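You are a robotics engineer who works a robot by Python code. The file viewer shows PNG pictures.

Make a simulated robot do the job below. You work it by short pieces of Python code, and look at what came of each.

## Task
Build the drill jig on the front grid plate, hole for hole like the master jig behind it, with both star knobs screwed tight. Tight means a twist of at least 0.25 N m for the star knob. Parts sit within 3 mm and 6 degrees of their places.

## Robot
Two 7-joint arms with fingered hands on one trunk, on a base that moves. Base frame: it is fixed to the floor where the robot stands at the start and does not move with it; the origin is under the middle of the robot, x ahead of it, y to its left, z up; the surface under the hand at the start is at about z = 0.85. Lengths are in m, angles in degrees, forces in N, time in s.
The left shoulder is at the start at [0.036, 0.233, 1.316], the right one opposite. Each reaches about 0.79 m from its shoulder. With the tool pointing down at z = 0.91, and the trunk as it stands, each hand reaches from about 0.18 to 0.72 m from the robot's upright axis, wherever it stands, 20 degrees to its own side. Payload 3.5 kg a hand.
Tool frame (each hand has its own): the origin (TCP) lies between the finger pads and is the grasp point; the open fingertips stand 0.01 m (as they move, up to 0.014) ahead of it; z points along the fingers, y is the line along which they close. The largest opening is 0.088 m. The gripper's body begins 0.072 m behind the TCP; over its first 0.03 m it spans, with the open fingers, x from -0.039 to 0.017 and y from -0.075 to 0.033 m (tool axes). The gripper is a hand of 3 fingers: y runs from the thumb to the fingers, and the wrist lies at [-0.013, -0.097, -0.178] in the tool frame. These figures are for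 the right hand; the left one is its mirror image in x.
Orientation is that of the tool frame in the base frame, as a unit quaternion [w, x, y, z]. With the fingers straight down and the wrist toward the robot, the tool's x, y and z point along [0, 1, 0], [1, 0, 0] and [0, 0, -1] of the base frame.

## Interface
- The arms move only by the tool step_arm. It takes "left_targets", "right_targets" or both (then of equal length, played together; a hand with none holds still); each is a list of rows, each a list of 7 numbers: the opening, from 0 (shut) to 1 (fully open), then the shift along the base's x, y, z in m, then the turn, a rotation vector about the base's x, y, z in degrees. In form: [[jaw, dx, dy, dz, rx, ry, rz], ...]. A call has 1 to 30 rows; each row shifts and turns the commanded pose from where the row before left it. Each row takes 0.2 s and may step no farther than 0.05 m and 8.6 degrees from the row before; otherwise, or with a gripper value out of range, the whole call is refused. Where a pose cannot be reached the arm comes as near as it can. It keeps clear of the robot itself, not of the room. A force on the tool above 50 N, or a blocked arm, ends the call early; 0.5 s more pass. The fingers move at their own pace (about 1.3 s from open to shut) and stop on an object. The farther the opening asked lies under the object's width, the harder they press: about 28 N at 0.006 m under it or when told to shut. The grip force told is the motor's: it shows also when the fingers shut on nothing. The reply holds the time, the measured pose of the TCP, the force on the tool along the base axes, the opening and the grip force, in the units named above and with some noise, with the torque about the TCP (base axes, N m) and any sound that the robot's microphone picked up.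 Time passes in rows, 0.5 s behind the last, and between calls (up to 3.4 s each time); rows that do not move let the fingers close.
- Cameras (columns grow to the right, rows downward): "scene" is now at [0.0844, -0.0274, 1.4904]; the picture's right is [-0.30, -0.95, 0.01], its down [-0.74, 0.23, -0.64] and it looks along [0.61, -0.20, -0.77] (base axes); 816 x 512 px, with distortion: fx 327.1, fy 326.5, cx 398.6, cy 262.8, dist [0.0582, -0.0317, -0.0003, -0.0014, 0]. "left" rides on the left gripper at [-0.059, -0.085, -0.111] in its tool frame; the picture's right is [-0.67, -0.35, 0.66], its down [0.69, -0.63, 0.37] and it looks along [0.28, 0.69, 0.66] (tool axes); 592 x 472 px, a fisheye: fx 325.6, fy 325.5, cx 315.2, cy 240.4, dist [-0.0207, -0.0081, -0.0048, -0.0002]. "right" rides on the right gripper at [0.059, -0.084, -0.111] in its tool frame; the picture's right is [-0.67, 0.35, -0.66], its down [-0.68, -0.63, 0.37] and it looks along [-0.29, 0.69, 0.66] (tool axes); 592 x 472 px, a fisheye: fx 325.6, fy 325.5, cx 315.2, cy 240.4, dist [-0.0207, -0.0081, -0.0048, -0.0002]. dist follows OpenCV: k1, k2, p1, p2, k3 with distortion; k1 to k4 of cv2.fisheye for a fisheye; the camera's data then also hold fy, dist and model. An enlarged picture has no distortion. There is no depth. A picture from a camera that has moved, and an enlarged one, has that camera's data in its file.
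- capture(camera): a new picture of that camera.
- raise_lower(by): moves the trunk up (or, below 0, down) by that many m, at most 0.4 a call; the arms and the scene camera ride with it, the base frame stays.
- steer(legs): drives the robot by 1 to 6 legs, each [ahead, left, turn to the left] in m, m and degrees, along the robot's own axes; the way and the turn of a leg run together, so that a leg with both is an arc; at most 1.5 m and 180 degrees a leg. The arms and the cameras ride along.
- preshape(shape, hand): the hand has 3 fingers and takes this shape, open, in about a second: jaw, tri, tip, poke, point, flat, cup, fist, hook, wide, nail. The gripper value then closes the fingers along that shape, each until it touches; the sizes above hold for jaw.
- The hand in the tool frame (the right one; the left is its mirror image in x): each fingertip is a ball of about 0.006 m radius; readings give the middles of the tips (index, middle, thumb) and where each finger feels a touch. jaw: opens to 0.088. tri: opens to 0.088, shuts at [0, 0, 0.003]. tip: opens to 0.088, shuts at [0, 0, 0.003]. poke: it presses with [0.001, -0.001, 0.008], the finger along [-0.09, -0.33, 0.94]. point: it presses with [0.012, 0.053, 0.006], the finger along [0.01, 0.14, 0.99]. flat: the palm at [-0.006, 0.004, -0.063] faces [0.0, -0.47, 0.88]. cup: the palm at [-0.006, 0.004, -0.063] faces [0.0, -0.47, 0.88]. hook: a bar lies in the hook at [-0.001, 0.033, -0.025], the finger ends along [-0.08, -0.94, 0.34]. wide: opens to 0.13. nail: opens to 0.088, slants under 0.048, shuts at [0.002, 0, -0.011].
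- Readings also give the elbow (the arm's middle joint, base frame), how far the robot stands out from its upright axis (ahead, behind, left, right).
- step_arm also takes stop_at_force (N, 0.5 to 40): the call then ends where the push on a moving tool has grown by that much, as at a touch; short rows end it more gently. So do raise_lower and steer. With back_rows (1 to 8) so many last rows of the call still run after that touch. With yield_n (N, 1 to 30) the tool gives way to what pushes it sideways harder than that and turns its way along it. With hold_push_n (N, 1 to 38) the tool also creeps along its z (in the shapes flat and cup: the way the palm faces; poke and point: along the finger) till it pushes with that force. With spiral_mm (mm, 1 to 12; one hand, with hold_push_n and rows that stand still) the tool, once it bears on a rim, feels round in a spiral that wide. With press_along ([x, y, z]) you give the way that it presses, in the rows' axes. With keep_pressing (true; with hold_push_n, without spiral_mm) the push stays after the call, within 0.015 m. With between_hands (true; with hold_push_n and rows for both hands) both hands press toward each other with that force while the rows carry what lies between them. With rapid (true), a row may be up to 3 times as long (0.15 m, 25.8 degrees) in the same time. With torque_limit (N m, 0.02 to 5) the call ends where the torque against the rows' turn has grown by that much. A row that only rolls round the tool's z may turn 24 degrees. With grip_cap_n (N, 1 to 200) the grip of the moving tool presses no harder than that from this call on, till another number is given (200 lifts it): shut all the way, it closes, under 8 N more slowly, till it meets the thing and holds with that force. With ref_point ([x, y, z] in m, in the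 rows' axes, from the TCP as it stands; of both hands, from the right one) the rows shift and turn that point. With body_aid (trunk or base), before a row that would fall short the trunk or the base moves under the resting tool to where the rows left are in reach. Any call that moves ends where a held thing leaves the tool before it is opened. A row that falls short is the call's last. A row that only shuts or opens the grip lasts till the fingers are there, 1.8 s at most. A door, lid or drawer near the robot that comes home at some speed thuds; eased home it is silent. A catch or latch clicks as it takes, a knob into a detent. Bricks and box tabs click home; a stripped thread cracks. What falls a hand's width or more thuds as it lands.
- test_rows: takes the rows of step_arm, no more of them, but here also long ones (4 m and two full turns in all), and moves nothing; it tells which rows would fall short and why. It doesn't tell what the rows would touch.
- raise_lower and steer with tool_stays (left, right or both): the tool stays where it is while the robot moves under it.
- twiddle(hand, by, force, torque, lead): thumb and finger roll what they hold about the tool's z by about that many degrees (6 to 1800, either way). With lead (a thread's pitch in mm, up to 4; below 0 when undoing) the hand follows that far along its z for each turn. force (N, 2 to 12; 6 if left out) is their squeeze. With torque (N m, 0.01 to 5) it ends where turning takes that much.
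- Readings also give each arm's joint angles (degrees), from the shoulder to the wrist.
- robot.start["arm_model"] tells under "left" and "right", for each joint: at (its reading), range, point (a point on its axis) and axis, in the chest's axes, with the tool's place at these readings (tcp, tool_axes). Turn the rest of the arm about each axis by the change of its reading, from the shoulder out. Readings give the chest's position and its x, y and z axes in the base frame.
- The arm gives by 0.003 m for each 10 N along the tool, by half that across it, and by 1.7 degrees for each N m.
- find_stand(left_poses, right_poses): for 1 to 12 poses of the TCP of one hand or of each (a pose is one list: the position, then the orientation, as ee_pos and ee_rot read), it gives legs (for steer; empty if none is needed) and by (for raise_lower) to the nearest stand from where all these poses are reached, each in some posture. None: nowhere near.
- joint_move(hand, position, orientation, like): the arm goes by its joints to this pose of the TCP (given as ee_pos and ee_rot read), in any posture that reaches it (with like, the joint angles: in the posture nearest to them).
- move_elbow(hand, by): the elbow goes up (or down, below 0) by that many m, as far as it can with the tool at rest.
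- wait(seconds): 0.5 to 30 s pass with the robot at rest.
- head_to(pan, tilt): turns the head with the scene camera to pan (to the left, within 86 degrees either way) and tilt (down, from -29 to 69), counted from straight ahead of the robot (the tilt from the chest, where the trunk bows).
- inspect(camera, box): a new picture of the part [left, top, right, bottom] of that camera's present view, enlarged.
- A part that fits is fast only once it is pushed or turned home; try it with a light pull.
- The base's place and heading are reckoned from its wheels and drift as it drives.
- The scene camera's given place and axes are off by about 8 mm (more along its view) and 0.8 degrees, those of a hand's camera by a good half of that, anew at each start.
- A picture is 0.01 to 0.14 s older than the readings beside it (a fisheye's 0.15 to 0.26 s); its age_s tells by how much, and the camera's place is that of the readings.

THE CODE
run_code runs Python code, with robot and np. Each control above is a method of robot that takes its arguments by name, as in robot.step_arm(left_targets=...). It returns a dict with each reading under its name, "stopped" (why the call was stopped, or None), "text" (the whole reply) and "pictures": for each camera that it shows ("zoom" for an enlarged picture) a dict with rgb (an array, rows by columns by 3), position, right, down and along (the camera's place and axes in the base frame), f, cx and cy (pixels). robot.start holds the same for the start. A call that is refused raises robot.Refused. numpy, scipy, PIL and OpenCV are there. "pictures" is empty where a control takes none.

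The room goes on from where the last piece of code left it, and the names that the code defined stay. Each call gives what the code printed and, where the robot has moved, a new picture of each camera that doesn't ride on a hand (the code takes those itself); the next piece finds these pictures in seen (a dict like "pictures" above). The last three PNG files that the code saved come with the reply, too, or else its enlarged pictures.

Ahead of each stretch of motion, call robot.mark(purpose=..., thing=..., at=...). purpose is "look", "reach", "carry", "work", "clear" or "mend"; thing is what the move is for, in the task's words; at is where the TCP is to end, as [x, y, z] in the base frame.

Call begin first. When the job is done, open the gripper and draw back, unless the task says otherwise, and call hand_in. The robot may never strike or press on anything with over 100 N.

Request:
begin()

```text
The code runs in /workdir/runs/start0.
clock: 0.0
left_ee_pos: [0.5098, -0.0009, 1.1833]
left_ee_rot: [-0.002, 0.707, 0.707, -0.001]
left_ft_force: [0.1, 0.2, -0.1]
left_ft_torque: [-0.02, 0.02, 0.02]
left_opening: 0.0876
left_finger_force: 0.0
left_shape: jaw
left_fingertips: [[-0.0046, 0.0496, 0.0015], [0.009, 0.0498, 0.0034], [0.0005, -0.0494, 0.0011]]
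left_joint angles: [104.8, 37.3, -86.9, 95.9, 95.5, -88.0, 111.8]
left_elbow: [0.3227, 0.2841, 1.4077]
right_ee_pos: [0.3318, -0.3138, 1.0514]
right_ee_rot: [-0.001, 0.707, 0.708, 0.0]
right_ft_force: [0.8, -0.1, 0.8]
right_ft_torque: [-0.04, -0.01, -0.02]
right_opening: 0.0875
right_finger_force: 0.1
right_shape: jaw
right_fingertips: [[0.0053, 0.0493, 0.0008], [-0.009, 0.0506, 0.0024], [-0.0001, -0.05, 0.0011]]
right_joint angles: [0.3, 85.2, -12.8, 143.6, 65.5, -78.0, 84.9]
right_elbow: [0.0461, -0.5393, 1.2606]
trunk travel left (down, up): [-0.367, 0.088]
robot x, y, heading: [-0.0, -0.0021, 0.1]
stands out: [0.574, 0.23, 0.344, 0.609]
chest position: [-0.0213, -0.0014, 1.2922]
chest axes: [[0.9997, 0.0, -0.0237], [0.0, 1.0, 0.0013], [0.0237, -0.0013, 0.9997]]
head pan, tilt: [-17.4, 49.1]
at 0 s; pictures: scene
```

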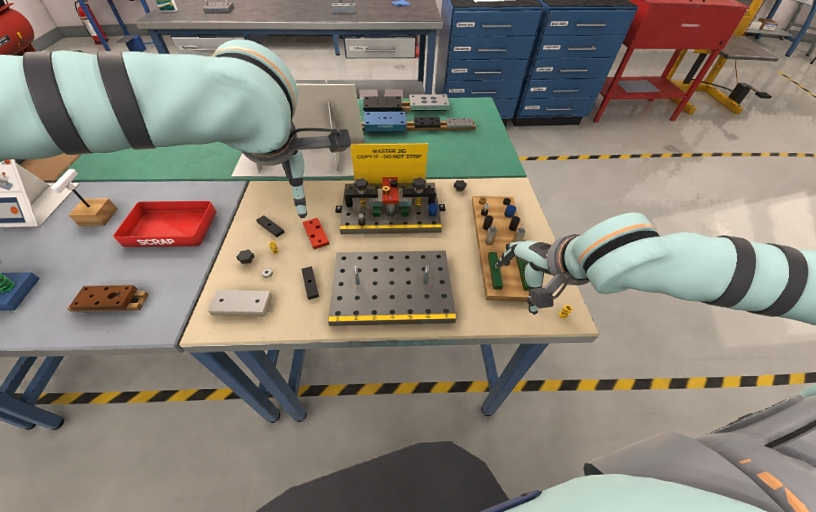

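```python
from PIL import Image
import cv2, json
print(robot.start.keys())
print({k:v for k,v in robot.start['pictures']['scene'].items() if k!='rgb'})
def save(p,name):
    Image.fromarray(p['rgb']).save(name)
Z={}
for n,b in dict(master=[325,160,455,245],plate=[320,240,465,335],left=[200,200,340,330]).items():
    r=robot.inspect(camera='scene',box=b); Z[n]=r['pictures']['zoom']; save(Z[n],n+'.png'); print(n,Z[n]['rgb'].shape,{k:v for k,v in Z[n].items() if k!='rgb'})
print(robot.start['arm_model'])
```

```text
dict_keys(['stopped', 'text', 'clock', 'left_ee_pos', 'left_ee_rot', 'left_ft_force', 'left_ft_torque', 'left_opening', 'left_finger_force', 'left_shape', 'left_fingertips', 'left_joint angles', 'left_elbow', 'right_ee_pos', 'right_ee_rot', 'right_ft_force', 'right_ft_torque', 'right_opening', 'right_finger_force', 'right_shape', 'right_fingertips', 'right_joint angles', 'right_elbow', 'trunk travel left (down, up)', 'robot x, y, heading', 'stands out', 'chest position', 'chest axes', 'head pan, tilt', 'pictures', 'arm_model'])
{'position': array([ 0.0844, -0.0274,  1.4904]), 'right': array([-0.2998, -0.954 ,  0.0059]), 'down': array([-0.7367,  0.2276, -0.6367]), 'along': array([ 0.6061, -0.1952, -0.7711]), 'f': 327.1, 'cx': 398.6, 'cy': 262.8, 'fy': 326.5, 'dist': array([ 0.0582, -0.0317, -0.0003, -0.0014,  0.    ]), 'model': 'radial', 'age_s': 0.039}
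master (510, 816, 3) {'position': array([ 0.0844, -0.0274,  1.4904]), 'right': array([-0.2998, -0.954 ,  0.0059]), 'down': array([-0.7367,  0.2276, -0.6367]), 'along': array([ 0.6061, -0.1952, -0.7711]), 'f': 1972.1, 'cx': 458.9, 'cy': 617.2, 'age_s': 0.039}
plate (510, 816, 3) {'position': array([ 0.0844, -0.0274,  1.4904]), 'right': array([-0.2998, -0.954 ,  0.0059]), 'down': array([-0.7367,  0.2276, -0.6367]), 'along': array([ 0.6061, -0.1952, -0.7711]), 'f': 1757.5, 'cx': 439.9, 'cy': 122.4, 'age_s': 0.039}
left (510, 816, 3) {'position': array([ 0.0844, -0.0274,  1.4904]), 'right': array([-0.2998, -0.954 ,  0.0059]), 'down': array([-0.7367,  0.2276, -0.6367]), 'along': array([ 0.6061, -0.1952, -0.7711]), 'f': 1286.8, 'cx': 906.0, 'cy': 246.1, 'age_s': 0.039}
{'left': {'at': [104.85, 37.35, -86.85, 95.85, 95.55, -87.96, 111.75], 'range': [[-66.0, 170.0], [-23.0, 147.0], [-147.0, 147.0], [2.0, 144.0], [-164.0, 164.0], [-164.0, 164.0], [-172.0, 172.0]], 'point': [[0.0377, 0.1747, 0.0009], [0.0569, 0.2347, 0.0248], [0.1388, 0.2581, 0.0549], [0.3391, 0.2855, 0.121], [0.3867, 0.2025, 0.1143], [0.4304, 0.0161, 0.0805], [0.4645, 0.016, 0.0374]], 'axis': [[0.0005, -0.9557, -0.2943], [-0.2579, -0.2844, 0.9234], [-0.9068, -0.2586, -0.3329], [0.2758, 0.2333, -0.9325], [-0.2247, 0.9589, 0.1735], [-0.941, 0.3207, -0.1083], [-0.6213, 0.0013, 0.7836]], 'slides': [False, False, False, False, False, False, False], 'tcp': [0.5316, 0.0031, -0.0948], 'tool_axes': [[0.0, 1.0, -0.0017], [0.9997, 0.0001, 0.0246], [0.0246, -0.0017, -0.9997]]}, 'right': {'at': [0.28, 85.24, -12.83, 143.58, 65.51, -77.95, 84.92], 'range': [[-66.0, 170.0], [-23.0, 147.0], [-147.0, 147.0], [2.0, 144.0], [-164.0, 164.0], [-164.0, 164.0], [-172.0, 172.0]], 'point': [[0.0376, -0.1713, 0.0014], [0.0377, -0.2387, 0.0015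], [0.0379, -0.3287, -0.0059], [0.0665, -0.5383, -0.0293], [0.1421, -0.4805, -0.0414], [0.2545, -0.3223, -0.0534], [0.2887, -0.3224, -0.0965]], 'axis': [[-0.0006, -0.955, 0.2968], [-1.0, -0.0014, -0.0064], [0.0019, -0.9967, -0.0816], [0.2159, -0.0793, 0.9732], [0.5782, 0.8135, -0.062], [0.9867, -0.0755, 0.1439], [0.6211, -0.0013, -0.7837]], 'slides': [False, False, False, False, False, False, False], 'tcp': [0.3557, -0.31, -0.2289], 'tool_axes': [[-0.0009, 1.0, -0.0023], [0.9997, 0.001, 0.0244], [0.0244, -0.0023, -0.9997]]}}
at 0 s; pictures: master.png, plate.png, left.png
```

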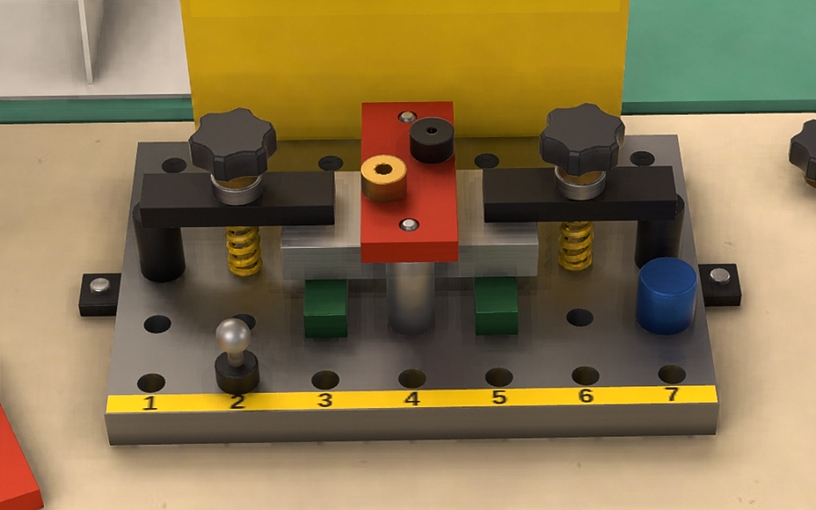

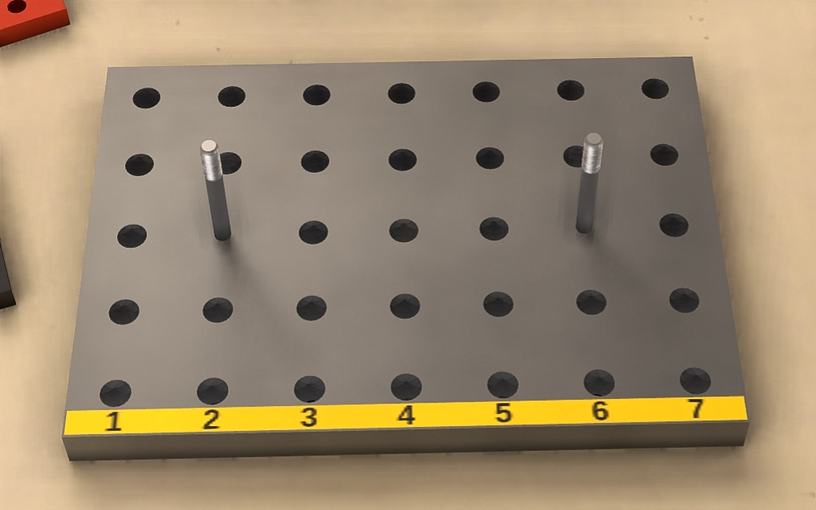

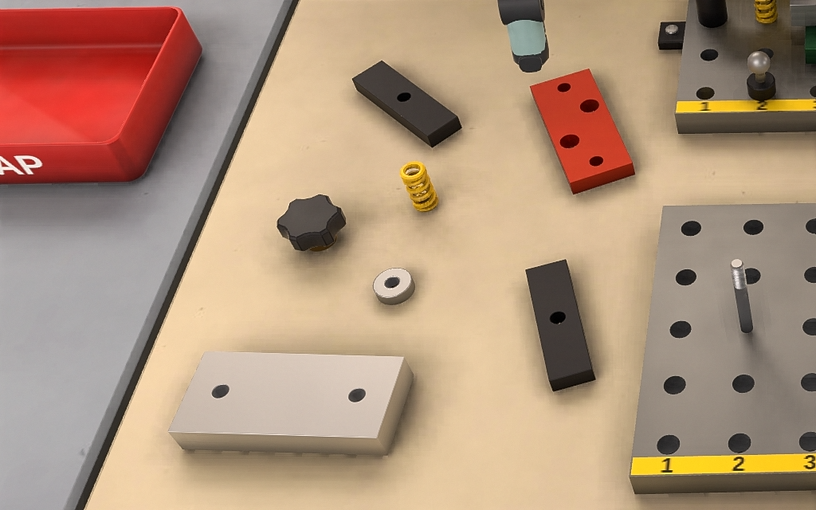

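```python
for n,b in dict(rack=[450,170,590,325]).items():
    r=robot.inspect(camera='scene',box=b); Z[n]=r['pictures']['zoom']; save(Z[n],n+'.png'); print(n,Z[n]['rgb'].shape,{k:v for k,v in Z[n].items() if k!='rgb'})
for c in ['left','right']:
    r=robot.capture(camera=c); Z[c+'0']=r['pictures'][c]; save(Z[c+'0'],c+'0.png'); print({k:v for k,v in Z[c+'0'].items() if k!='rgb'})
```

```text
rack (510, 816, 3) {'position': array([ 0.0844, -0.0274,  1.4904]), 'right': array([-0.2998, -0.954 ,  0.0059]), 'down': array([-0.7367,  0.2276, -0.6367]), 'along': array([ 0.6061, -0.1952, -0.7711]), 'f': 1079.2, 'cx': 11.9, 'cy': 304.9, 'age_s': 0.039}
{'position': array([ 0.4246, -0.0596,  1.2927]), 'right': array([-0.3473, -0.6692, -0.6569]), 'down': array([-0.6304,  0.6852, -0.3649]), 'along': array([ 0.6944,  0.2874, -0.6597]), 'f': 325.6, 'cx': 315.2, 'cy': 240.4, 'fy': 325.5, 'dist': array([-0.0207, -0.0081, -0.0048, -0.0002]), 'model': 'fisheye', 'age_s': 0.156}
{'position': array([ 0.2477, -0.2544,  1.1632]), 'right': array([ 0.3503, -0.67  ,  0.6545]), 'down': array([-0.629 , -0.686 , -0.3656]), 'along': array([ 0.6941, -0.2837, -0.6617]), 'f': 325.6, 'cx': 315.2, 'cy': 240.4, 'fy': 325.5, 'dist': array([-0.0207, -0.0081, -0.0048, -0.0002]), 'model': 'fisheye', 'age_s': 0.19}
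at 0 s; pictures: rack.png, left0.png, right0.png
```

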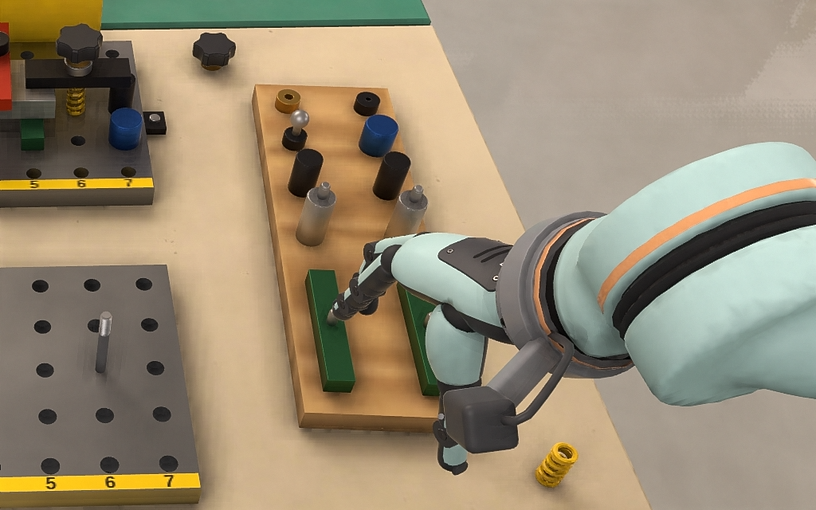

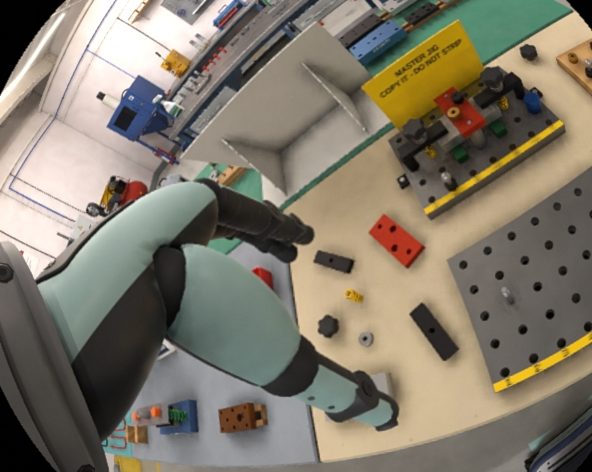

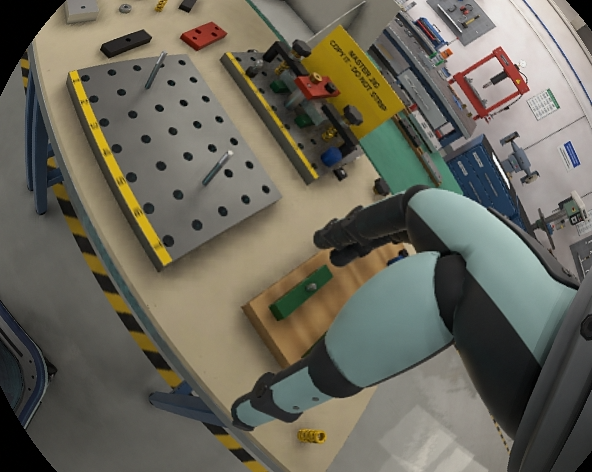

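```python
def insp(cam,b,n):
    r=robot.inspect(camera=cam,box=b); Z[n]=r['pictures']['zoom']; save(Z[n],n+'.png'); print(n,Z[n]['rgb'].shape,round(Z[n]['f'],1)); return Z[n]
insp('left',[385,55,570,220],'mL')
insp('right',[215,30,375,190],'mR')
insp('right',[235,225,420,460],'rackR')
```

```text
mL (592, 592, 3) 565.8
mR (592, 592, 3) 917.7
rackR (592, 592, 3) 653.7
at 0 s; pictures: mL.png, mR.png, rackR.png
```

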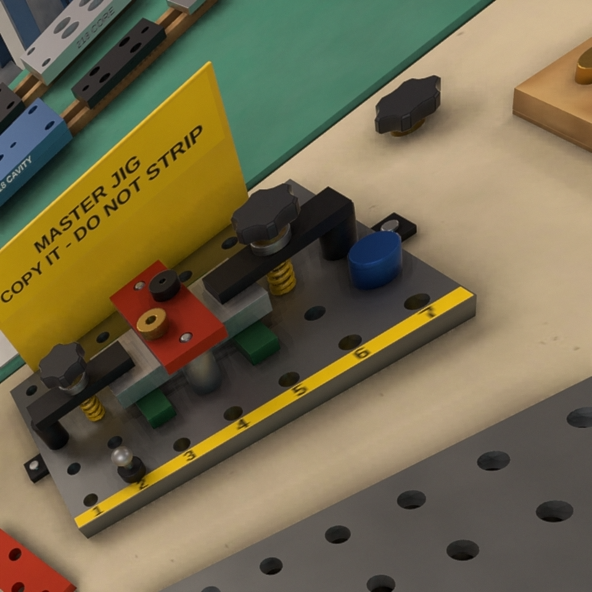

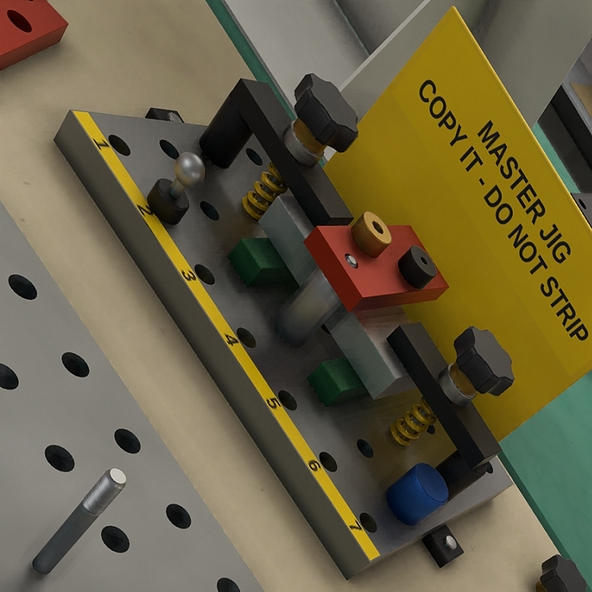

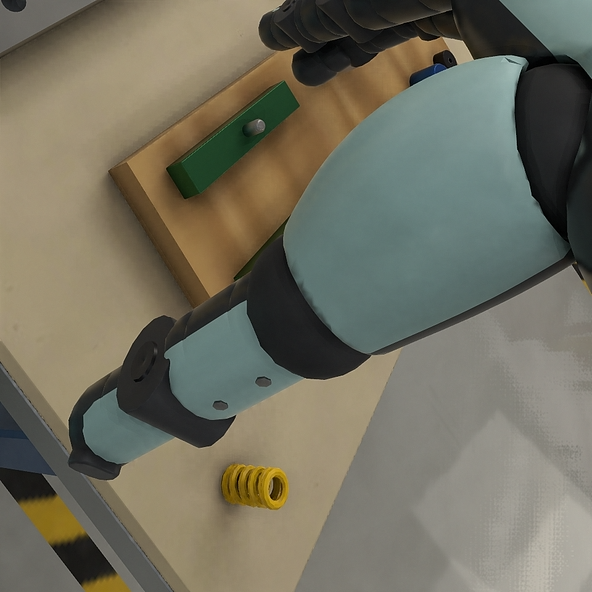

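```python
from scipy.spatial.transform import Rotation as Rot
from scipy.optimize import least_squares
np.set_printoptions(precision=4,suppress=True,linewidth=160)
def camR(p):
    M=np.array([p['right'],p['down'],p['along']]).T
    U,S,V=np.linalg.svd(M); return U@V
def ray(p,u,v):
    if p.get('model')=='fisheye':
        K=np.array([[p['f'],0,p['cx']],[0,p['fy'],p['cy']],[0,0,1.]])
        x=cv2.fisheye.undistortPoints(np.array([[[u,v]]],float),K,np.array(p['dist'],float))[0,0]
    elif p.get('model')=='radial':
        K=np.array([[p['f'],0,p['cx']],[0,p['fy'],p['cy']],[0,0,1.]])
        x=cv2.undistortPoints(np.array([[[u,v]]],float),K,np.array(p['dist'],float))[0,0]
    else: x=[(u-p['cx'])/p['f'],(v-p['cy'])/p['f']]
    d=camR(p)@np.array([x[0],x[1],1.]); return np.array(p['position'],float),d/np.linalg.norm(d)
def proj(p,X):
    X=np.atleast_2d(X); c=(X-np.array(p['position']))@camR(p)
    if p.get('model')=='fisheye':
        r=np.hypot(c[:,0],c[:,1]); th=np.arctan2(r,c[:,2]); k=p['dist']
        td=th*(1+k[0]*th**2+k[1]*th**4+k[2]*th**6+k[3]*th**8)
        return np.c_[p['cx']+p['f']*td*c[:,0]/r,p['cy']+p['fy']*td*c[:,1]/r]
    if p.get('model')=='radial':
        K=np.array([[p['f'],0,p['cx']],[0,p['fy'],p['cy']],[0,0,1.]])
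        return cv2.projectPoints(c,np.zeros(3),np.zeros(3),K,np.array(p['dist'],float))[0][:,0]
    return np.c_[p['cx']+p['f']*c[:,0]/c[:,2],p['cy']+p['f']*c[:,1]/c[:,2]]
def onz(p,u,v,z):
    o,d=ray(p,u,v); return o+d*(z-o[2])/d[2]
def tri(obs):
    A=np.zeros((3,3));b=np.zeros(3);R=[]
    for p,u,v in obs:
        o,d=ray(p,u,v);M=np.eye(3)-np.outer(d,d);A+=M;b+=M@o;R.append((o,M))
    X=np.linalg.solve(A,b);return X,[round(1000*np.linalg.norm(M@(X-o)),1) for o,M in R]
insp('left',[440,165,591,400],'pL')
insp('right',[60,45,290,275],'pR')
for uv in [(115,392),(695,380),(146,97),(655,88)]: print(onz(Z['plate'],*uv,0.87))
```

```text
pL (592, 592, 3) 519.9
pR (592, 592, 3) 482.0
[ 0.4756 -0.0159  0.87  ]
[ 0.411  -0.2432  0.87  ]
[ 0.6267 -0.0591  0.87  ]
[ 0.5623 -0.2864  0.87  ]
at 0 s; pictures: pL.png, pR.png
```

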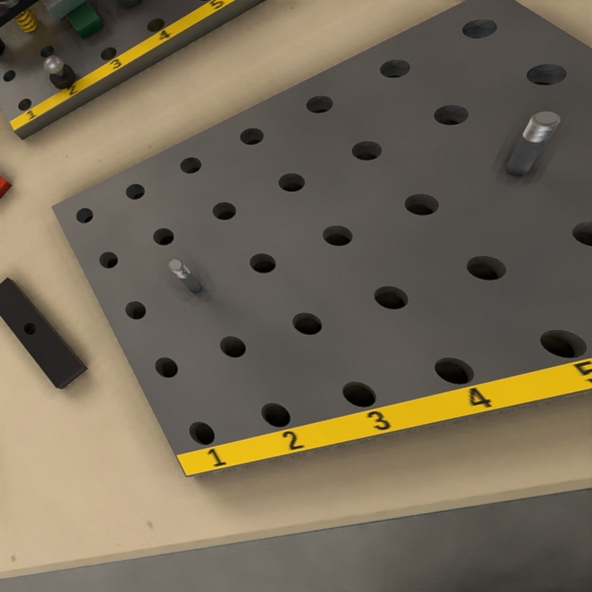

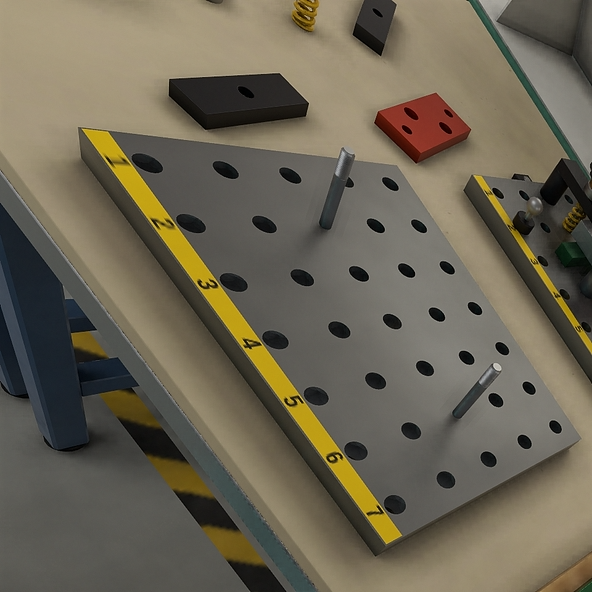

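```python
def H(c,r,z=0.): return np.array([(c-4)*.04,(r-2)*.04,z])   # plate frame: u along 1..7, v rows 0..4
def blob(img,u,v,rad,thr=0.55):
    g=img.astype(float).mean(2); x0,y0=int(round(u-rad)),int(round(v-rad)); n=int(2*rad)+1
    if x0<0 or y0<0 or x0+n>g.shape[1] or y0+n>g.shape[0]: return None
    w=g[y0:y0+n,x0:x0+n]; S=4
    w=cv2.resize(w,None,fx=S,fy=S,interpolation=cv2.INTER_CUBIC)
    bg=np.median(np.r_[w[0],w[-1],w[:,0],w[:,-1]]); lo=np.percentile(w,3)
    m=(w<lo+thr*(bg-lo)).astype(np.uint8)
    cs,_=cv2.findContours(m,cv2.RETR_EXTERNAL,cv2.CHAIN_APPROX_NONE)
    if not cs: return None
    c=max(cs,key=cv2.contourArea)
    if len(c)<20: return None
    e=cv2.fitEllipse(c); a=np.pi*e[1][0]*e[1][1]/4
    if abs(cv2.contourArea(c)/a-1)>0.04 or c.min()==0 or c.max()>=n*S-1: return None
    return np.array([x0+(e[0][0]+.5)/S-.5,y0+(e[0][1]+.5)/S-.5]),e[1][0]/S,e[1][1]/S
def fitgrid(p,seeds,skip=(),rad=None,verbose=True):
    P=np.array([H(c,r)[:2] for (c,r) in seeds]);Q=np.array(list(seeds.values()),float)
    Hm,_=cv2.findHomography(P,Q)
    for it in range(2):
        obj=[];im=[];ids=[]
        for c in range(1,8):
            for r in range(5):
                if (c,r) in skip or (c,r) in[(2,2),(6,2)]: continue
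                q=cv2.perspectiveTransform(np.array([[H(c,r)[:2],H(c,r)[:2]+[.0105,0],H(c,r)[:2]+[0,.0105]]]),Hm)[0]
                b=blob(p['rgb'],*q[0],rad or max(np.linalg.norm(q[1]-q[0]),np.linalg.norm(q[2]-q[0])))
                if b is not None: obj.append(H(c,r));im.append(b[0]);ids.append((c,r))
        obj=np.array(obj);im=np.array(im)
        Hm,inl=cv2.findHomography(obj[:,:2],im,cv2.RANSAC,1.5)
    k=inl.ravel()>0
    K=np.array([[p['f'],0,p['cx']],[0,p['f'],p['cy']],[0,0,1.]])
    ok,rv,tv=cv2.solvePnP(obj[k],im[k],K,None)
    res=cv2.projectPoints(obj[k],rv,tv,K,None)[0][:,0]-im[k]
    Rcp=cv2.Rodrigues(rv)[0];t=tv.ravel()
    Rbp=camR(p)@Rcp; o=np.array(p['position'])+camR(p)@t
    if verbose: print(k.sum(),'rms',np.sqrt((res**2).mean()).round(2),'origin',o,'rpy',Rot.from_matrix(Rbp).as_euler('xyz',degrees=True))
    return Rcp,t,obj[k],im[k]
G={}
G['plate']=fitgrid(Z['plate'],{(1,0):(115,392),(7,0):(695,380),(1,4):(146,97),(7,4):(655,88)},skip=[(2,3),(6,3)])
G['pL']=fitgrid(Z['pL'],{(1,0):(202,433),(5,0):(563,344),(1,4):(85,215),(7,4):(479,29)})
G['pR']=fitgrid(Z['pR'],{(1,0):(147,163),(7,0):(395,504),(1,4):(390,184),(7,4):(555,427)})
```

```text
31 rms 0.02 origin [ 0.5259 -0.153   0.8597] rpy [  -0.0528   -0.1857 -105.9302]
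27 rms 0.07 origin [ 0.5115 -0.1487  0.8723] rpy [  -0.1332    0.2929 -105.2374]
32 rms 0.02 origin [ 0.5134 -0.1474  0.867 ] rpy [  -0.4611   -0.3775 -105.3695]
at 0 s; pictures: none, as the robot has not moved
```

```python
def reg(p,g):
    Rcp,t=g[0],g[1]; q=dict(p); q['position']=-Rcp.T@t; q['right']=Rcp[0];q['down']=Rcp[1];q['along']=Rcp[2]; return q
CG={'scene':G['plate'],'left':G['pL'],'right':G['pR']}
def zoom(cam,b,n,scale=1):
    r=robot.inspect(camera=cam,box=[int(round(x)) for x in b]); p=r['pictures']['zoom']; Z[n]=p
    Q[n]=reg(p,CG[cam]); save(p,n+'.png'); print(n,p['rgb'].shape,round(p['f'],1),p['along']); return Q[n]
Q={}
for n in ['master','plate','left','rack']: Q[n]=reg(Z[n],CG['scene'])
for n in ['mL','pL','left0']: Q[n]=reg(Z[n],CG['left']); print(Z[n]['along'])
for n in ['mR','pR','rackR','right0']: Q[n]=reg(Z[n],CG['right']); print(Z[n]['along'])
Q['scene0']=reg(robot.start['pictures']['scene'],CG['scene'])
def crop(n,box,s,out):
    im=Image.fromarray(Z[n]['rgb']).crop(box); im=im.resize((im.width*s,im.height*s),Image.BICUBIC); im.save(out)
zoom('scene',[335,170,395,235],'m1')
zoom('scene',[385,170,445,235],'m2')
zoom('scene',[470,190,535,255],'r1')
```

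```text
[ 0.6944  0.2874 -0.6597]
[ 0.6944  0.2874 -0.6597]
[ 0.6944  0.2874 -0.6597]
[ 0.6941 -0.2837 -0.6617]
[ 0.6941 -0.2837 -0.6617]
[ 0.6941 -0.2837 -0.6617]
[ 0.6941 -0.2837 -0.6617]
m1 (510, 816, 3) 2577.0 [ 0.6061 -0.1952 -0.7711]
m2 (510, 816, 3) 2577.0 [ 0.6061 -0.1952 -0.7711]
r1 (510, 816, 3) 2573.5 [ 0.6061 -0.1952 -0.7711]
at 0 s; pictures: m1.png, m2.png, r1.png
```

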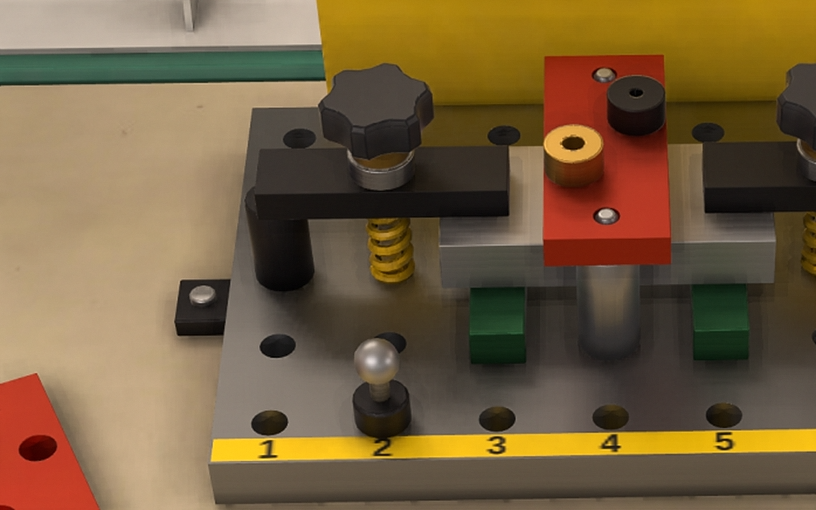

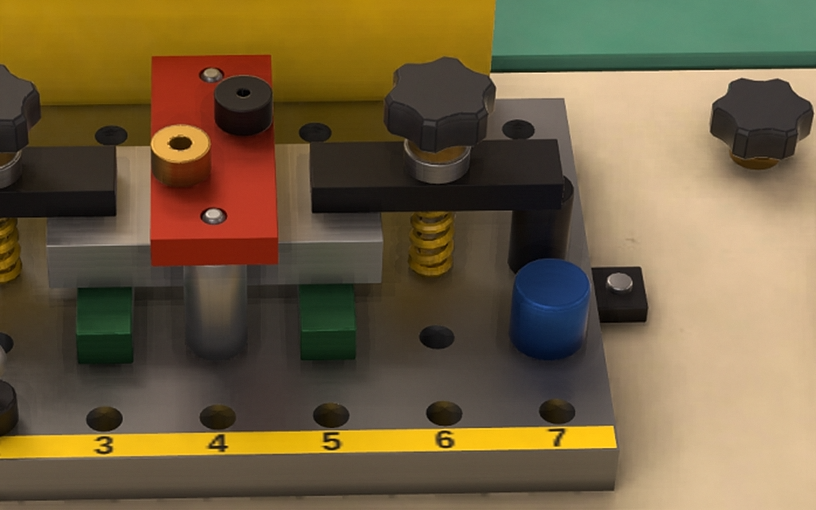

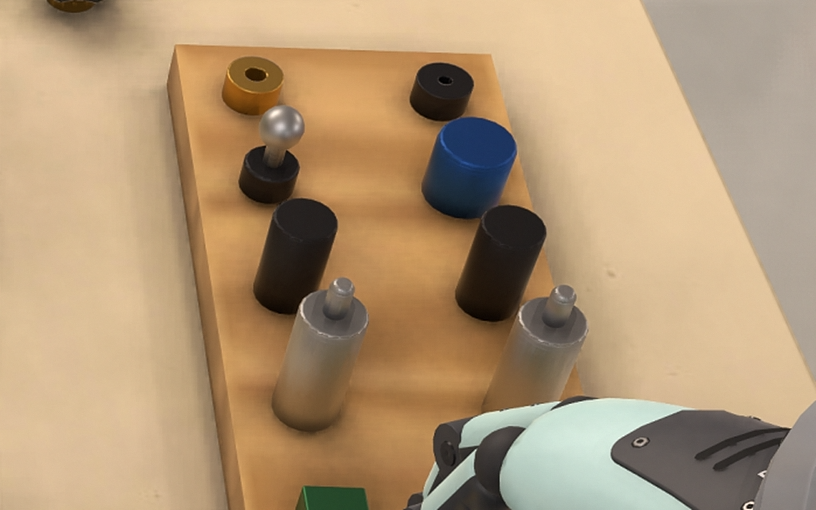

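```python
p=Q['master']
pts={(1,0):(151,382),(3,0):(326,379),(4,0):(412,378),(5,0):(499,377),(6,0):(585,375),(7,0):(672,374),(1,1):(157,324),(6,1):(580,317),(1,4):(175,165),(3,4):(330,163),(5,4):(486,161),(7,4):(642,158)}
for k,uv in pts.items():
    print(k,onz(p,*uv,0.)-H(*k))
def T(*a):
    X,e=tri([(Q[n],u,v) for n,u,v in a]); return X,e
print('ball',T(('m1',377,361),('mL',122,457),('mR',189,168)))
print('gold',T(('m1',574,143),('mL',152,320),('mR',374,227)))
print('black',T(('m1',636,93),('mL',165,281),('mR',424,264)))
print('pin front',T(('m1',606,215),('mR',352,261)))
print('red FL top',T(('m1',543,239),('mR',316,226)))
print('red FR top',T(('m1',670,237),('mR',364,294),('mL',180,361)))
print('red FR bot',T(('m1',670,263),('mR',350,310)))
print('red BR top',T(('m1',664,55),('mR',449,283)))
print('red BL top',T(('m1',545,57),('mR',411,224),('mL',110,299)))
print('stud R',T(('plate',594,137),('pL',546,119),('pR',497,367)))
print('stud L',T(('plate',209,145),('pL',175,264),('pR',348,150)))
print('plate FL top',T(('plate',62,436),('pL',186,476),('pR',78,127)))
print('plate FR top',T(('plate',749,420),('pR',387,545)))
print('plate FR bot',T(('plate',745,445),('pR',376,555)))
print('blue top',T(('m2',551,285),('mL',375,247),('mR',424,487)))
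print('knob top R',T(('m2',440,84),('mL',265,208),('mR',487,357)))
```

```text
(1, 0) [-0.      0.2853  0.    ]
(3, 0) [0.0004 0.2854 0.    ]
(4, 0) [0.     0.2851 0.    ]
(5, 0) [0.0001 0.2848 0.    ]
(6, 0) [-0.0001  0.2852  0.    ]
(7, 0) [0.0001 0.285  0.    ]
(1, 1) [-0.0001  0.2848  0.    ]
(6, 1) [0.0002 0.285  0.    ]
(1, 4) [0.0006 0.2852 0.    ]
(3, 4) [-0.0002  0.285   0.    ]
(5, 4) [-0.0002  0.2848  0.    ]
(7, 4) [0.     0.2854 0.    ]
ball (array([-0.0797,  0.2033,  0.0292]), [np.float64(0.2), np.float64(0.6), np.float64(0.4)])
gold (array([-0.011 ,  0.2694,  0.0682]), [np.float64(0.9), np.float64(0.3), np.float64(0.9)])
black (array([0.0123, 0.2993, 0.0671]), [np.float64(1.2), np.float64(1.1), np.float64(0.8)])
pin front (array([0.    , 0.2466, 0.0564]), [np.float64(0.3), np.float64(0.3)])
red FL top (array([-0.0218,  0.234 ,  0.0564]), [np.float64(0.1), np.float64(0.1)])
red FR top (array([0.0087, 0.2553, 0.0389]), [np.float64(13.5), np.float64(9.0), np.float64(19.3)])
red FR bot (array([0.022 , 0.2324, 0.0468]), [np.float64(0.6), np.float64(0.6)])
red BR top (array([0.0221, 0.332 , 0.0603]), [np.float64(0.1), np.float64(0.1)])
red BL top (array([-0.0214,  0.3344,  0.0579]), [np.float64(0.4), np.float64(1.4), np.float64(1.5)])
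stud R (array([0.0801, 0.0002, 0.0622]), [np.float64(0.5), np.float64(0.7), np.float64(0.3)])
stud L (array([-0.0801,  0.0003,  0.062 ]), [np.float64(0.3), np.float64(0.2), np.float64(0.3)])
plate FL top (array([-0.1397, -0.0995, -0.0001]), [np.float64(0.0), np.float64(0.3), np.float64(0.2)])
plate FR top (array([ 0.14  , -0.0986, -0.0007]), [np.float64(0.2), np.float64(0.2)])
plate FR bot (array([ 0.1402, -0.1006, -0.0173]), [np.float64(0.5), np.float64(0.5)])
blue top (array([0.1206, 0.2465, 0.0206]), [np.float64(1.3), np.float64(1.8), np.float64(2.4)])
knob top R (array([0.0804, 0.2861, 0.0769]), [np.float64(2.7), np.float64(1.3), np.float64(1.9)])
at 0 s; pictures: none, as the robot has not moved
```

```python
M0=np.array([0,.285,0])
def onv(p,u,v,y):
    o,d=ray(p,u,v); return o+d*(y-o[1])/d[1]
def mm(x): return np.round(np.array(x)*1000,1)
p=Q['m1']
a=onz(p,469,363,0);b=onz(p,526,362,0);print('rail bottom',mm(a-M0),mm(b-M0)); print('rail top',mm(onv(p,469,335,a[1])-M0))
for z in [.012,.014]:
    a=onz(p,441,287,z);print('work bottom',mm(a-M0),'top',mm(onv(p,440,246,a[1])-M0),'back', mm(onz(p,520,146,onv(p,440,246,a[1])[2])-M0))
for y in [-.012,-.013,-.014]:
    a=onv(p,255,193,.285+y);print('strap',mm(a-M0),mm(onv(p,509,189,.285+y)-M0),'bot',mm(onv(p,509,215,.285+y)-M0),'back',mm(onz(p,258,150,a[2])-M0))
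for y in [-.05,-.051,-.052]:
    a=onv(p,543,239,.285+y);print('red',mm(a-M0),mm(onv(p,670,237,.285+y)-M0),'bot',mm(onv(p,544,265,.285+y)-M0),'back',mm(onz(p,545,57,a[2])-M0))
print('gold',mm(onz(p,574,143,.068)-M0),'black',mm(onz(p,636,93,.068)-M0))
zoom('scene',[205,275,285,325],'wk')
zoom('scene',[225,210,335,290],'l1')
zoom('left',[305,205,435,355],'l1L')
```

```text
rail bottom [-50.5 -51.1   0. ] [-30. -51.   0.]
rail top [-49.7 -51.1  13.3]
work bottom [-60.6 -23.5  12. ] top [-59.7 -23.5  31. ] back [-31.8  32.9  31. ]
work bottom [-60.4 -25.8  14. ] top [-59.5 -25.8  32.9] back [-31.7  30.4  32.9]
strap [-124.5  -12.    46.8] [-34.5 -12.   46.9] bot [-35.  -12.   35.2] back [-125.3   12.3   46.8]
strap [-124.3  -13.    47.6] [-34.5 -13.   47.7] bot [-35. -13.  36.] back [-125.1   11.3   47.6]
strap [-124.2  -14.    48.4] [-34.4 -14.   48.5] bot [-34.9 -14.   36.8] back [-125.    10.3   48.4]
red [-21.9 -50.   55.5] [ 21.7 -50.   55.5] bot [-22.  -50.   43.9] back [-21.7  53.4  55.5]
red [-21.9 -51.   56.3] [ 21.7 -51.   56.3] bot [-22.  -51.   44.8] back [-21.7  52.3  56.3]
red [-21.9 -52.   57.1] [ 21.6 -52.   57.1] bot [-21.9 -52.   45.6] back [-21.7  51.1  57.1]
gold [-10.9 -13.8  68. ] black [11.2 14.1 68. ]
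wk (510, 816, 3) 3351.6 [ 0.6061 -0.1952 -0.7711]
l1 (510, 816, 3) 2088.6 [ 0.6061 -0.1952 -0.7711]
l1L (592, 592, 3) 1175.7 [ 0.6944  0.2874 -0.6597]
at 0 s; pictures: wk.png, l1.png, l1L.png
```

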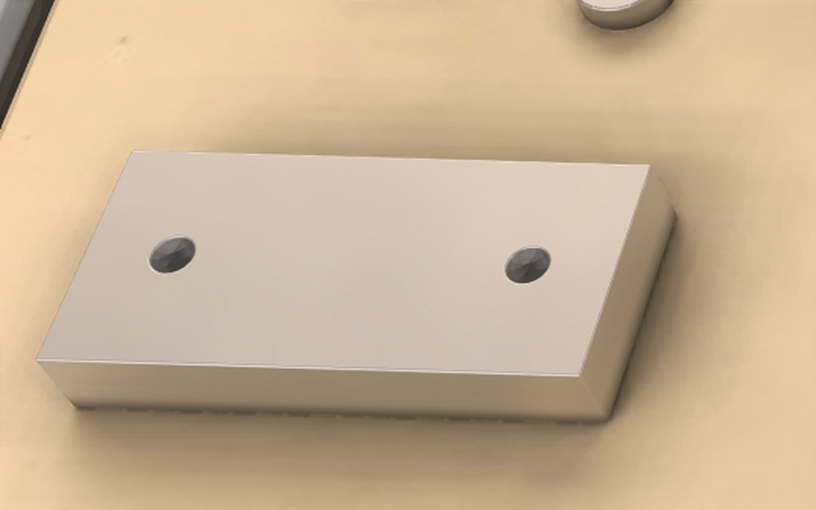

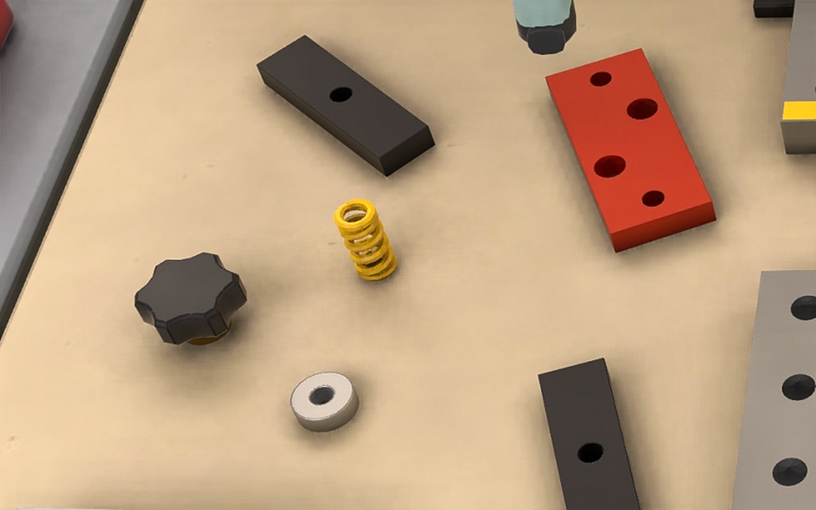

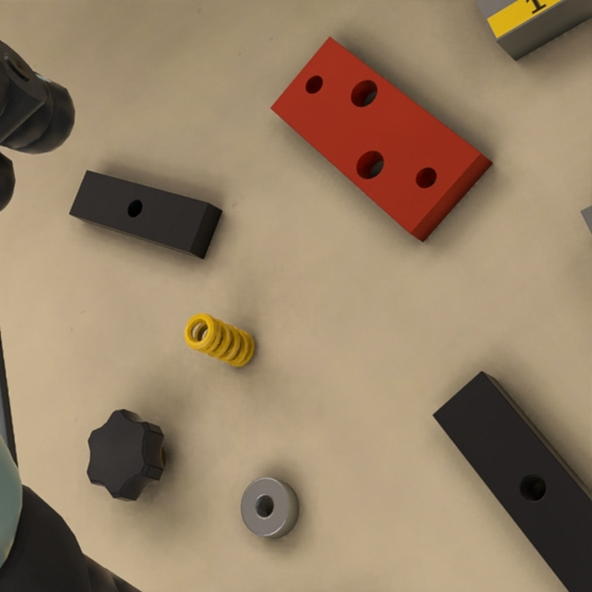

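```python
def TT(name,*a):
    X,e=T(*a); print(name,mm(X),[float(x) for x in e]); return X
def B(n,u,v,r):
    b=blob(Z[n]['rgb'],u,v,r); 
    if b is None: print('no blob',n,u,v); return (n,u,v)
    return (n,*b[0])
TT('red h back',B('l1',600,78,16),B('l1L',314,84,15))
TT('red h front',B('l1',653,198,17),B('l1L',427,178,16))
TT('red big R',B('l1',642,108,20),('l1L',364,93))
TT('red big L',B('l1',610,166,21),('l1L',370,164))
TT('red c BL',('l1',545,77),('l1L',271,107))
TT('red c BR',('l1',641,48),('l1L',331,37))
TT('red c FL',('l1',613,235),('l1L',415,235))
TT('red c FR',('l1',712,202),('l1L',484,157))
TT('red c FL bot',('l1',617,252),('l1L',423,241))
TT('red c FR bot',('l1',717,219),('l1L',493,163))
TT('strapA hole',('l1',341,94),('l1L',135,208))
TT('strapA c1',('l1',257,65),('l1L',69,212))
TT('strapA c2',('l1',305,35),('l1L',87,171))
TT('strapA c3',('l1',429,126),('l1L',209,204))
TT('strapA c4',('l1',382,158),('l1L',191,252))
TT('strapB hole',('l1',590,453),('l1L',533,487))
TT('strapB c1',('l1',538,375),('l1L',433,415))
TT('strapB c2',('l1',604,358),('l1L',482,372))
TT('spring top',('l1',355,213),('l1L',200,331))
TT('washer',('l1',321,395),('l1L',265,506))
TT('knob',('l1',188,286),('l1L',118,455))
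```

```text
red h back [-222.2  219.9   -6.4] [0.3, 0.3]
red h front [-190.4  147.7   -7.2] [0.2, 0.2]
red big R [-201.6  200.9   -6.5] [0.3, 0.3]
red big L [-211.1  167.4   -7.7] [0.3, 0.3]
red c BL [-247.2  223.4   -8.3] [0.5, 0.5]
red c BR [-205.7  236.1   -3.5] [0.6, 0.6]
red c FL [-203.2  125.    -4.9] [0.4, 0.4]
red c FR [-164.   140.1   -2.1] [0.2, 0.2]
red c FL bot [-205.1  128.5  -19.1] [0.0, 0.0]
red c FR bot [-165.   144.4  -17.1] [0.0, 0.0]
strapA hole [-334.4  213.8   -7.7] [0.5, 0.5]
strapA c1 [-378.   237.3  -11.3] [0.4, 0.4]
strapA c2 [-358.1  250.7   -6.3] [0.7, 0.7]
strapA c3 [-291.3  190.7   -5.2] [0.2, 0.2]
strapA c4 [-307.8  172.7   -6. ] [0.2, 0.2]
strapB hole [-197.8   16.7   -8.9] [0.2, 0.2]
strapB c1 [-223.4   54.8   -8.4] [0.2, 0.2]
strapB c2 [-198.8   61.9   -7.3] [0.0, 0.0]
spring top [-302.1  121.7   14.2] [0.5, 0.5]
washer [-307.2   49.5  -12. ] [0.5, 0.5]
knob [-362.    89.2    8.4] [0.6, 0.6]
at 0 s; pictures: none, as the robot has not moved
```

```python
zoom('scene',[475,240,580,325],'r2')
zoom('right',[235,240,350,350],'r2R')
zoom('left',[510,25,591,105],'r1L')
```

```text
r2 (510, 816, 3) 1965.9 [ 0.6061 -0.1952 -0.7711]
r2R (592, 592, 3) 1581.2 [ 0.6941 -0.2837 -0.6617]
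r1L (592, 592, 3) 364.5 [ 0.6944  0.2874 -0.6597]
at 0 s; pictures: r2.png, r2R.png, r1L.png
```

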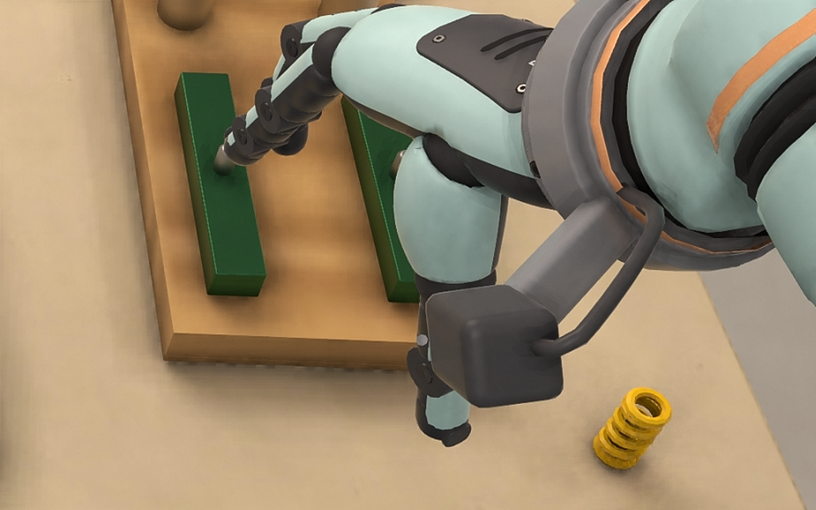

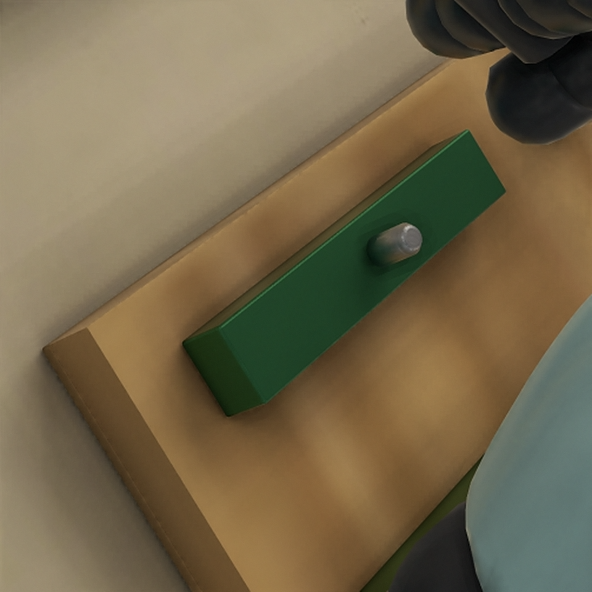

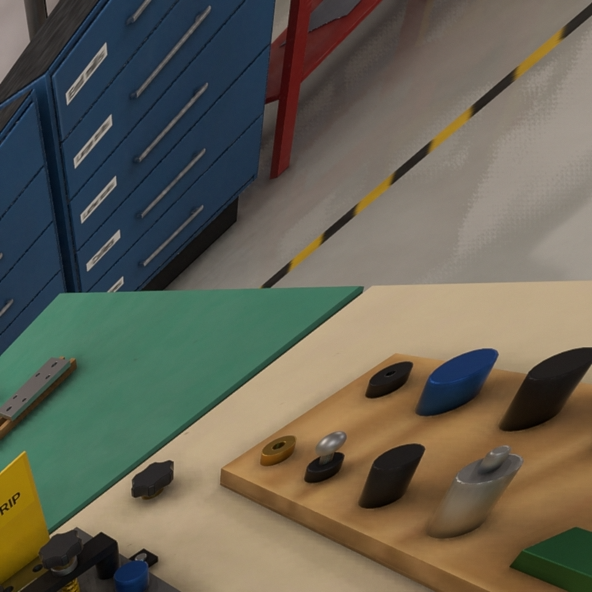

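```python
TT('rail FL top',('r2',215,276),('r2R',220,326))
TT('rail FR top',('r2',266,277),('r2R',264,402))
TT('rail BL top',('r2',181,73),('r2R',468,130))
TT('rail BR top',('r2',228,74),('r2R',505,190))
TT('rail FL bot',('r2',207,295),('r2R',182,343))
TT('rack FL top',('r2',174,333),('r2R',87,328))
TT('rack FL bot',('r2',164,360),('r2R',43,348))
TT('rack BL top',('r1',175,44),('r1L',221,470))
TT('gold',('r1',255,74),('r1L',279,446))
TT('black',('r1',445,80),('r1L',391,374))
TT('ball',('r1',282,127),('r1L',332,443))
TT('blue',('r1',475,143),('r1L',464,364))
TT('postL',('r1',305,219),('r1L',399,456))
TT('pillarL',('r1',342,284),('r1L',501,450))
TT('springR',('r2',648,405),('rackR',275,488))
TT('knobR',('m2',762,106),('mL',409,97))
p=Q['r1']
for n,uv,z in [('gold',(255,74),.010),('black',(445,80),.010),('ball',(282,127),.029),('blue',(475,143),.022),('postL',(305,219),.034),('postR',(514,227),.034),('pilL',(342,284),.057),('pilR',(564,292),.057)]:
    print(n,mm(onz(p,*uv,z)))
```

```text
rail FL top [237.4 -23.   12.9] [0.9, 0.9]
rail FR top [256.2 -25.4  14.3] [0.4, 0.4]
rail BL top [244.8  79.4  14.1] [0.3, 0.3]
rail BR top [263.3  76.4  16. ] [0.0, 0.0]
rail FL bot [237.9 -21.8  -2.7] [0.3, 0.3]
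rack FL top [221.2 -39.6  -2.3] [0.2, 0.2]
rack FL bot [221.  -40.  -20.4] [0.2, 0.2]
rack BL top [246.2 316.6  -0. ] [0.9, 0.9]
gold [268.7 284.7  12.1] [0.3, 0.3]
black [338.6 279.8  11.9] [0.3, 0.3]
ball [265.2 234.6  29.8] [0.0, 0.0]
blue [333.6 228.7  27.5] [1.0, 1.0]
postL [261.2 180.6  36.1] [0.2, 0.2]
pillarL [256.9 125.6  58.8] [0.2, 0.2]
springR [382.  -87.3  15.4] [0.1, 0.1]
knobR [215.3 366.6   8.1] [0.2, 0.2]
gold [269.8 287.5  10. ]
black [339.8 282.5  10. ]
ball [265.6 235.6  29. ]
blue [335.8 233.5  22. ]
postL [262.  182.5  34. ]
postR [332.  176.9  34. ]
pilL [257.6 127.3  57. ]
pilR [327.5 122.   57. ]
at 0 s; pictures: none, as the robot has not moved
```

```python
Rbp=Rot.from_euler('z',-105.35,degrees=True).as_matrix(); obp=np.array([0.513,-0.148,0.869])
def P2B(X): return Rbp@np.array(X,float)+obp
def B2P(X): return Rbp.T@(np.array(X,float)-obp)
def Rtool(psi):
    # psi: direction of tool y in the plate frame, degrees to the left of v
    a=np.radians(psi); y=np.array([-np.sin(a),np.cos(a),0]); z=np.array([0,0,-1.]); return np.array([np.cross(y,z),y,z]).T
def quat(R): q=Rot.from_matrix(R).as_quat(); return [float(q[3]),float(q[0]),float(q[1]),float(q[2])]
def qR(q): return Rot.from_quat([q[1],q[2],q[3],q[0]]).as_matrix()
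def pose(X,psi): return [float(x) for x in P2B(X)]+quat(Rbp@Rtool(psi))
print('robot in plate',B2P([0,0,0]))
s=Q['scene0']
for uv in [(195,345),(590,340),(246,181),(525,177)]: print('bench',mm(onz(s,*uv,-.02)))
for z in [0.2,0.3,.4]:
  print([onz(robot.start['pictures']['scene'],*uv,z) for uv in [(420,442),(460,442),(300,470),(495,480)]])
R_=[pose([.25,.0,.008],86),pose([.32,0,.008],86),pose([.04,-.03,.008],90),pose([-.04,-.03,.008],90),pose([.339,.28,.008],45),pose([.269,.285,.008],45),pose([.215,.367,.003],20),pose([.382,-.087,.005],0),pose([-.12,0,.03],20),pose([-.08,-.08,.008],45),pose([0,.04,.04],70),pose([.08,0,.08],20)]
L_=[pose([-.334,.214,-.012],-30),pose([-.206,.184,-.012],-67),pose([-.198,.017,-.012],-75),pose([-.33,-.04,-.01],0),pose([0,0,.025],0),pose([0,0,.05],-90),pose([.08,0,.04],0),pose([-.08,0,.04],0),pose([-.362,.089,0],0)]
r=robot.find_stand(left_poses=L_,right_poses=R_);print(r if not isinstance(r,dict) else r['text'])
r=robot.find_stand(right_poses=R_);print(r['text'])
r=robot.find_stand(left_poses=L_);print(r['text'])
for x in R_: print(robot.find_stand(right_poses=[x])['text'])
```

```text
robot in plate [-0.0069 -0.5339 -0.869 ]
bench [-413.7 -135.5  -20. ]
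bench [ 421.1 -145.9  -20. ]
bench [-458.6  428.7  -20. ]
bench [440.2 431.5 -20. ]
[array([ 0.3016, -0.1824,  0.2   ]), array([ 0.2604, -0.3157,  0.2   ]), array([0.3453, 0.2236, 0.2   ]), array([ 0.1266, -0.3793,  0.2   ])]
[array([ 0.2848, -0.1704,  0.3   ]), array([ 0.2467, -0.2934,  0.3   ]), array([0.3251, 0.2042, 0.3   ]), array([ 0.1234, -0.352 ,  0.3   ])]
[array([ 0.268 , -0.1583,  0.4   ]), array([ 0.2331, -0.271 ,  0.4   ]), array([0.3049, 0.1847, 0.4   ]), array([ 0.1201, -0.3247,  0.4   ])]
legs: None
by: None
legs: [[0.15, -0.225, 0.0], [0.0, 0.0, 30.0]]
by: 0.0
legs: [[0.075, 0.0, 0.0], [0.0, 0.0, -15.0]]
by: -0.3
legs: []
by: -0.2
legs: []
by: -0.2
legs: []
by: -0.1
legs: []
by: -0.1
legs: [[0.15, -0.15, 0.0]]
by: -0.2
legs: [[0.15, -0.075, 0.0]]
by: -0.2
legs: [[0.225, -0.075, 0.0]]
by: -0.2
legs: []
by: 0.0
legs: []
by: -0.1
legs: []
by: 0.0
legs: [[0.075, 0.0, 0.0]]
by: 0.0
legs: []
by: 0.0
at 0 s; pictures: scene
```

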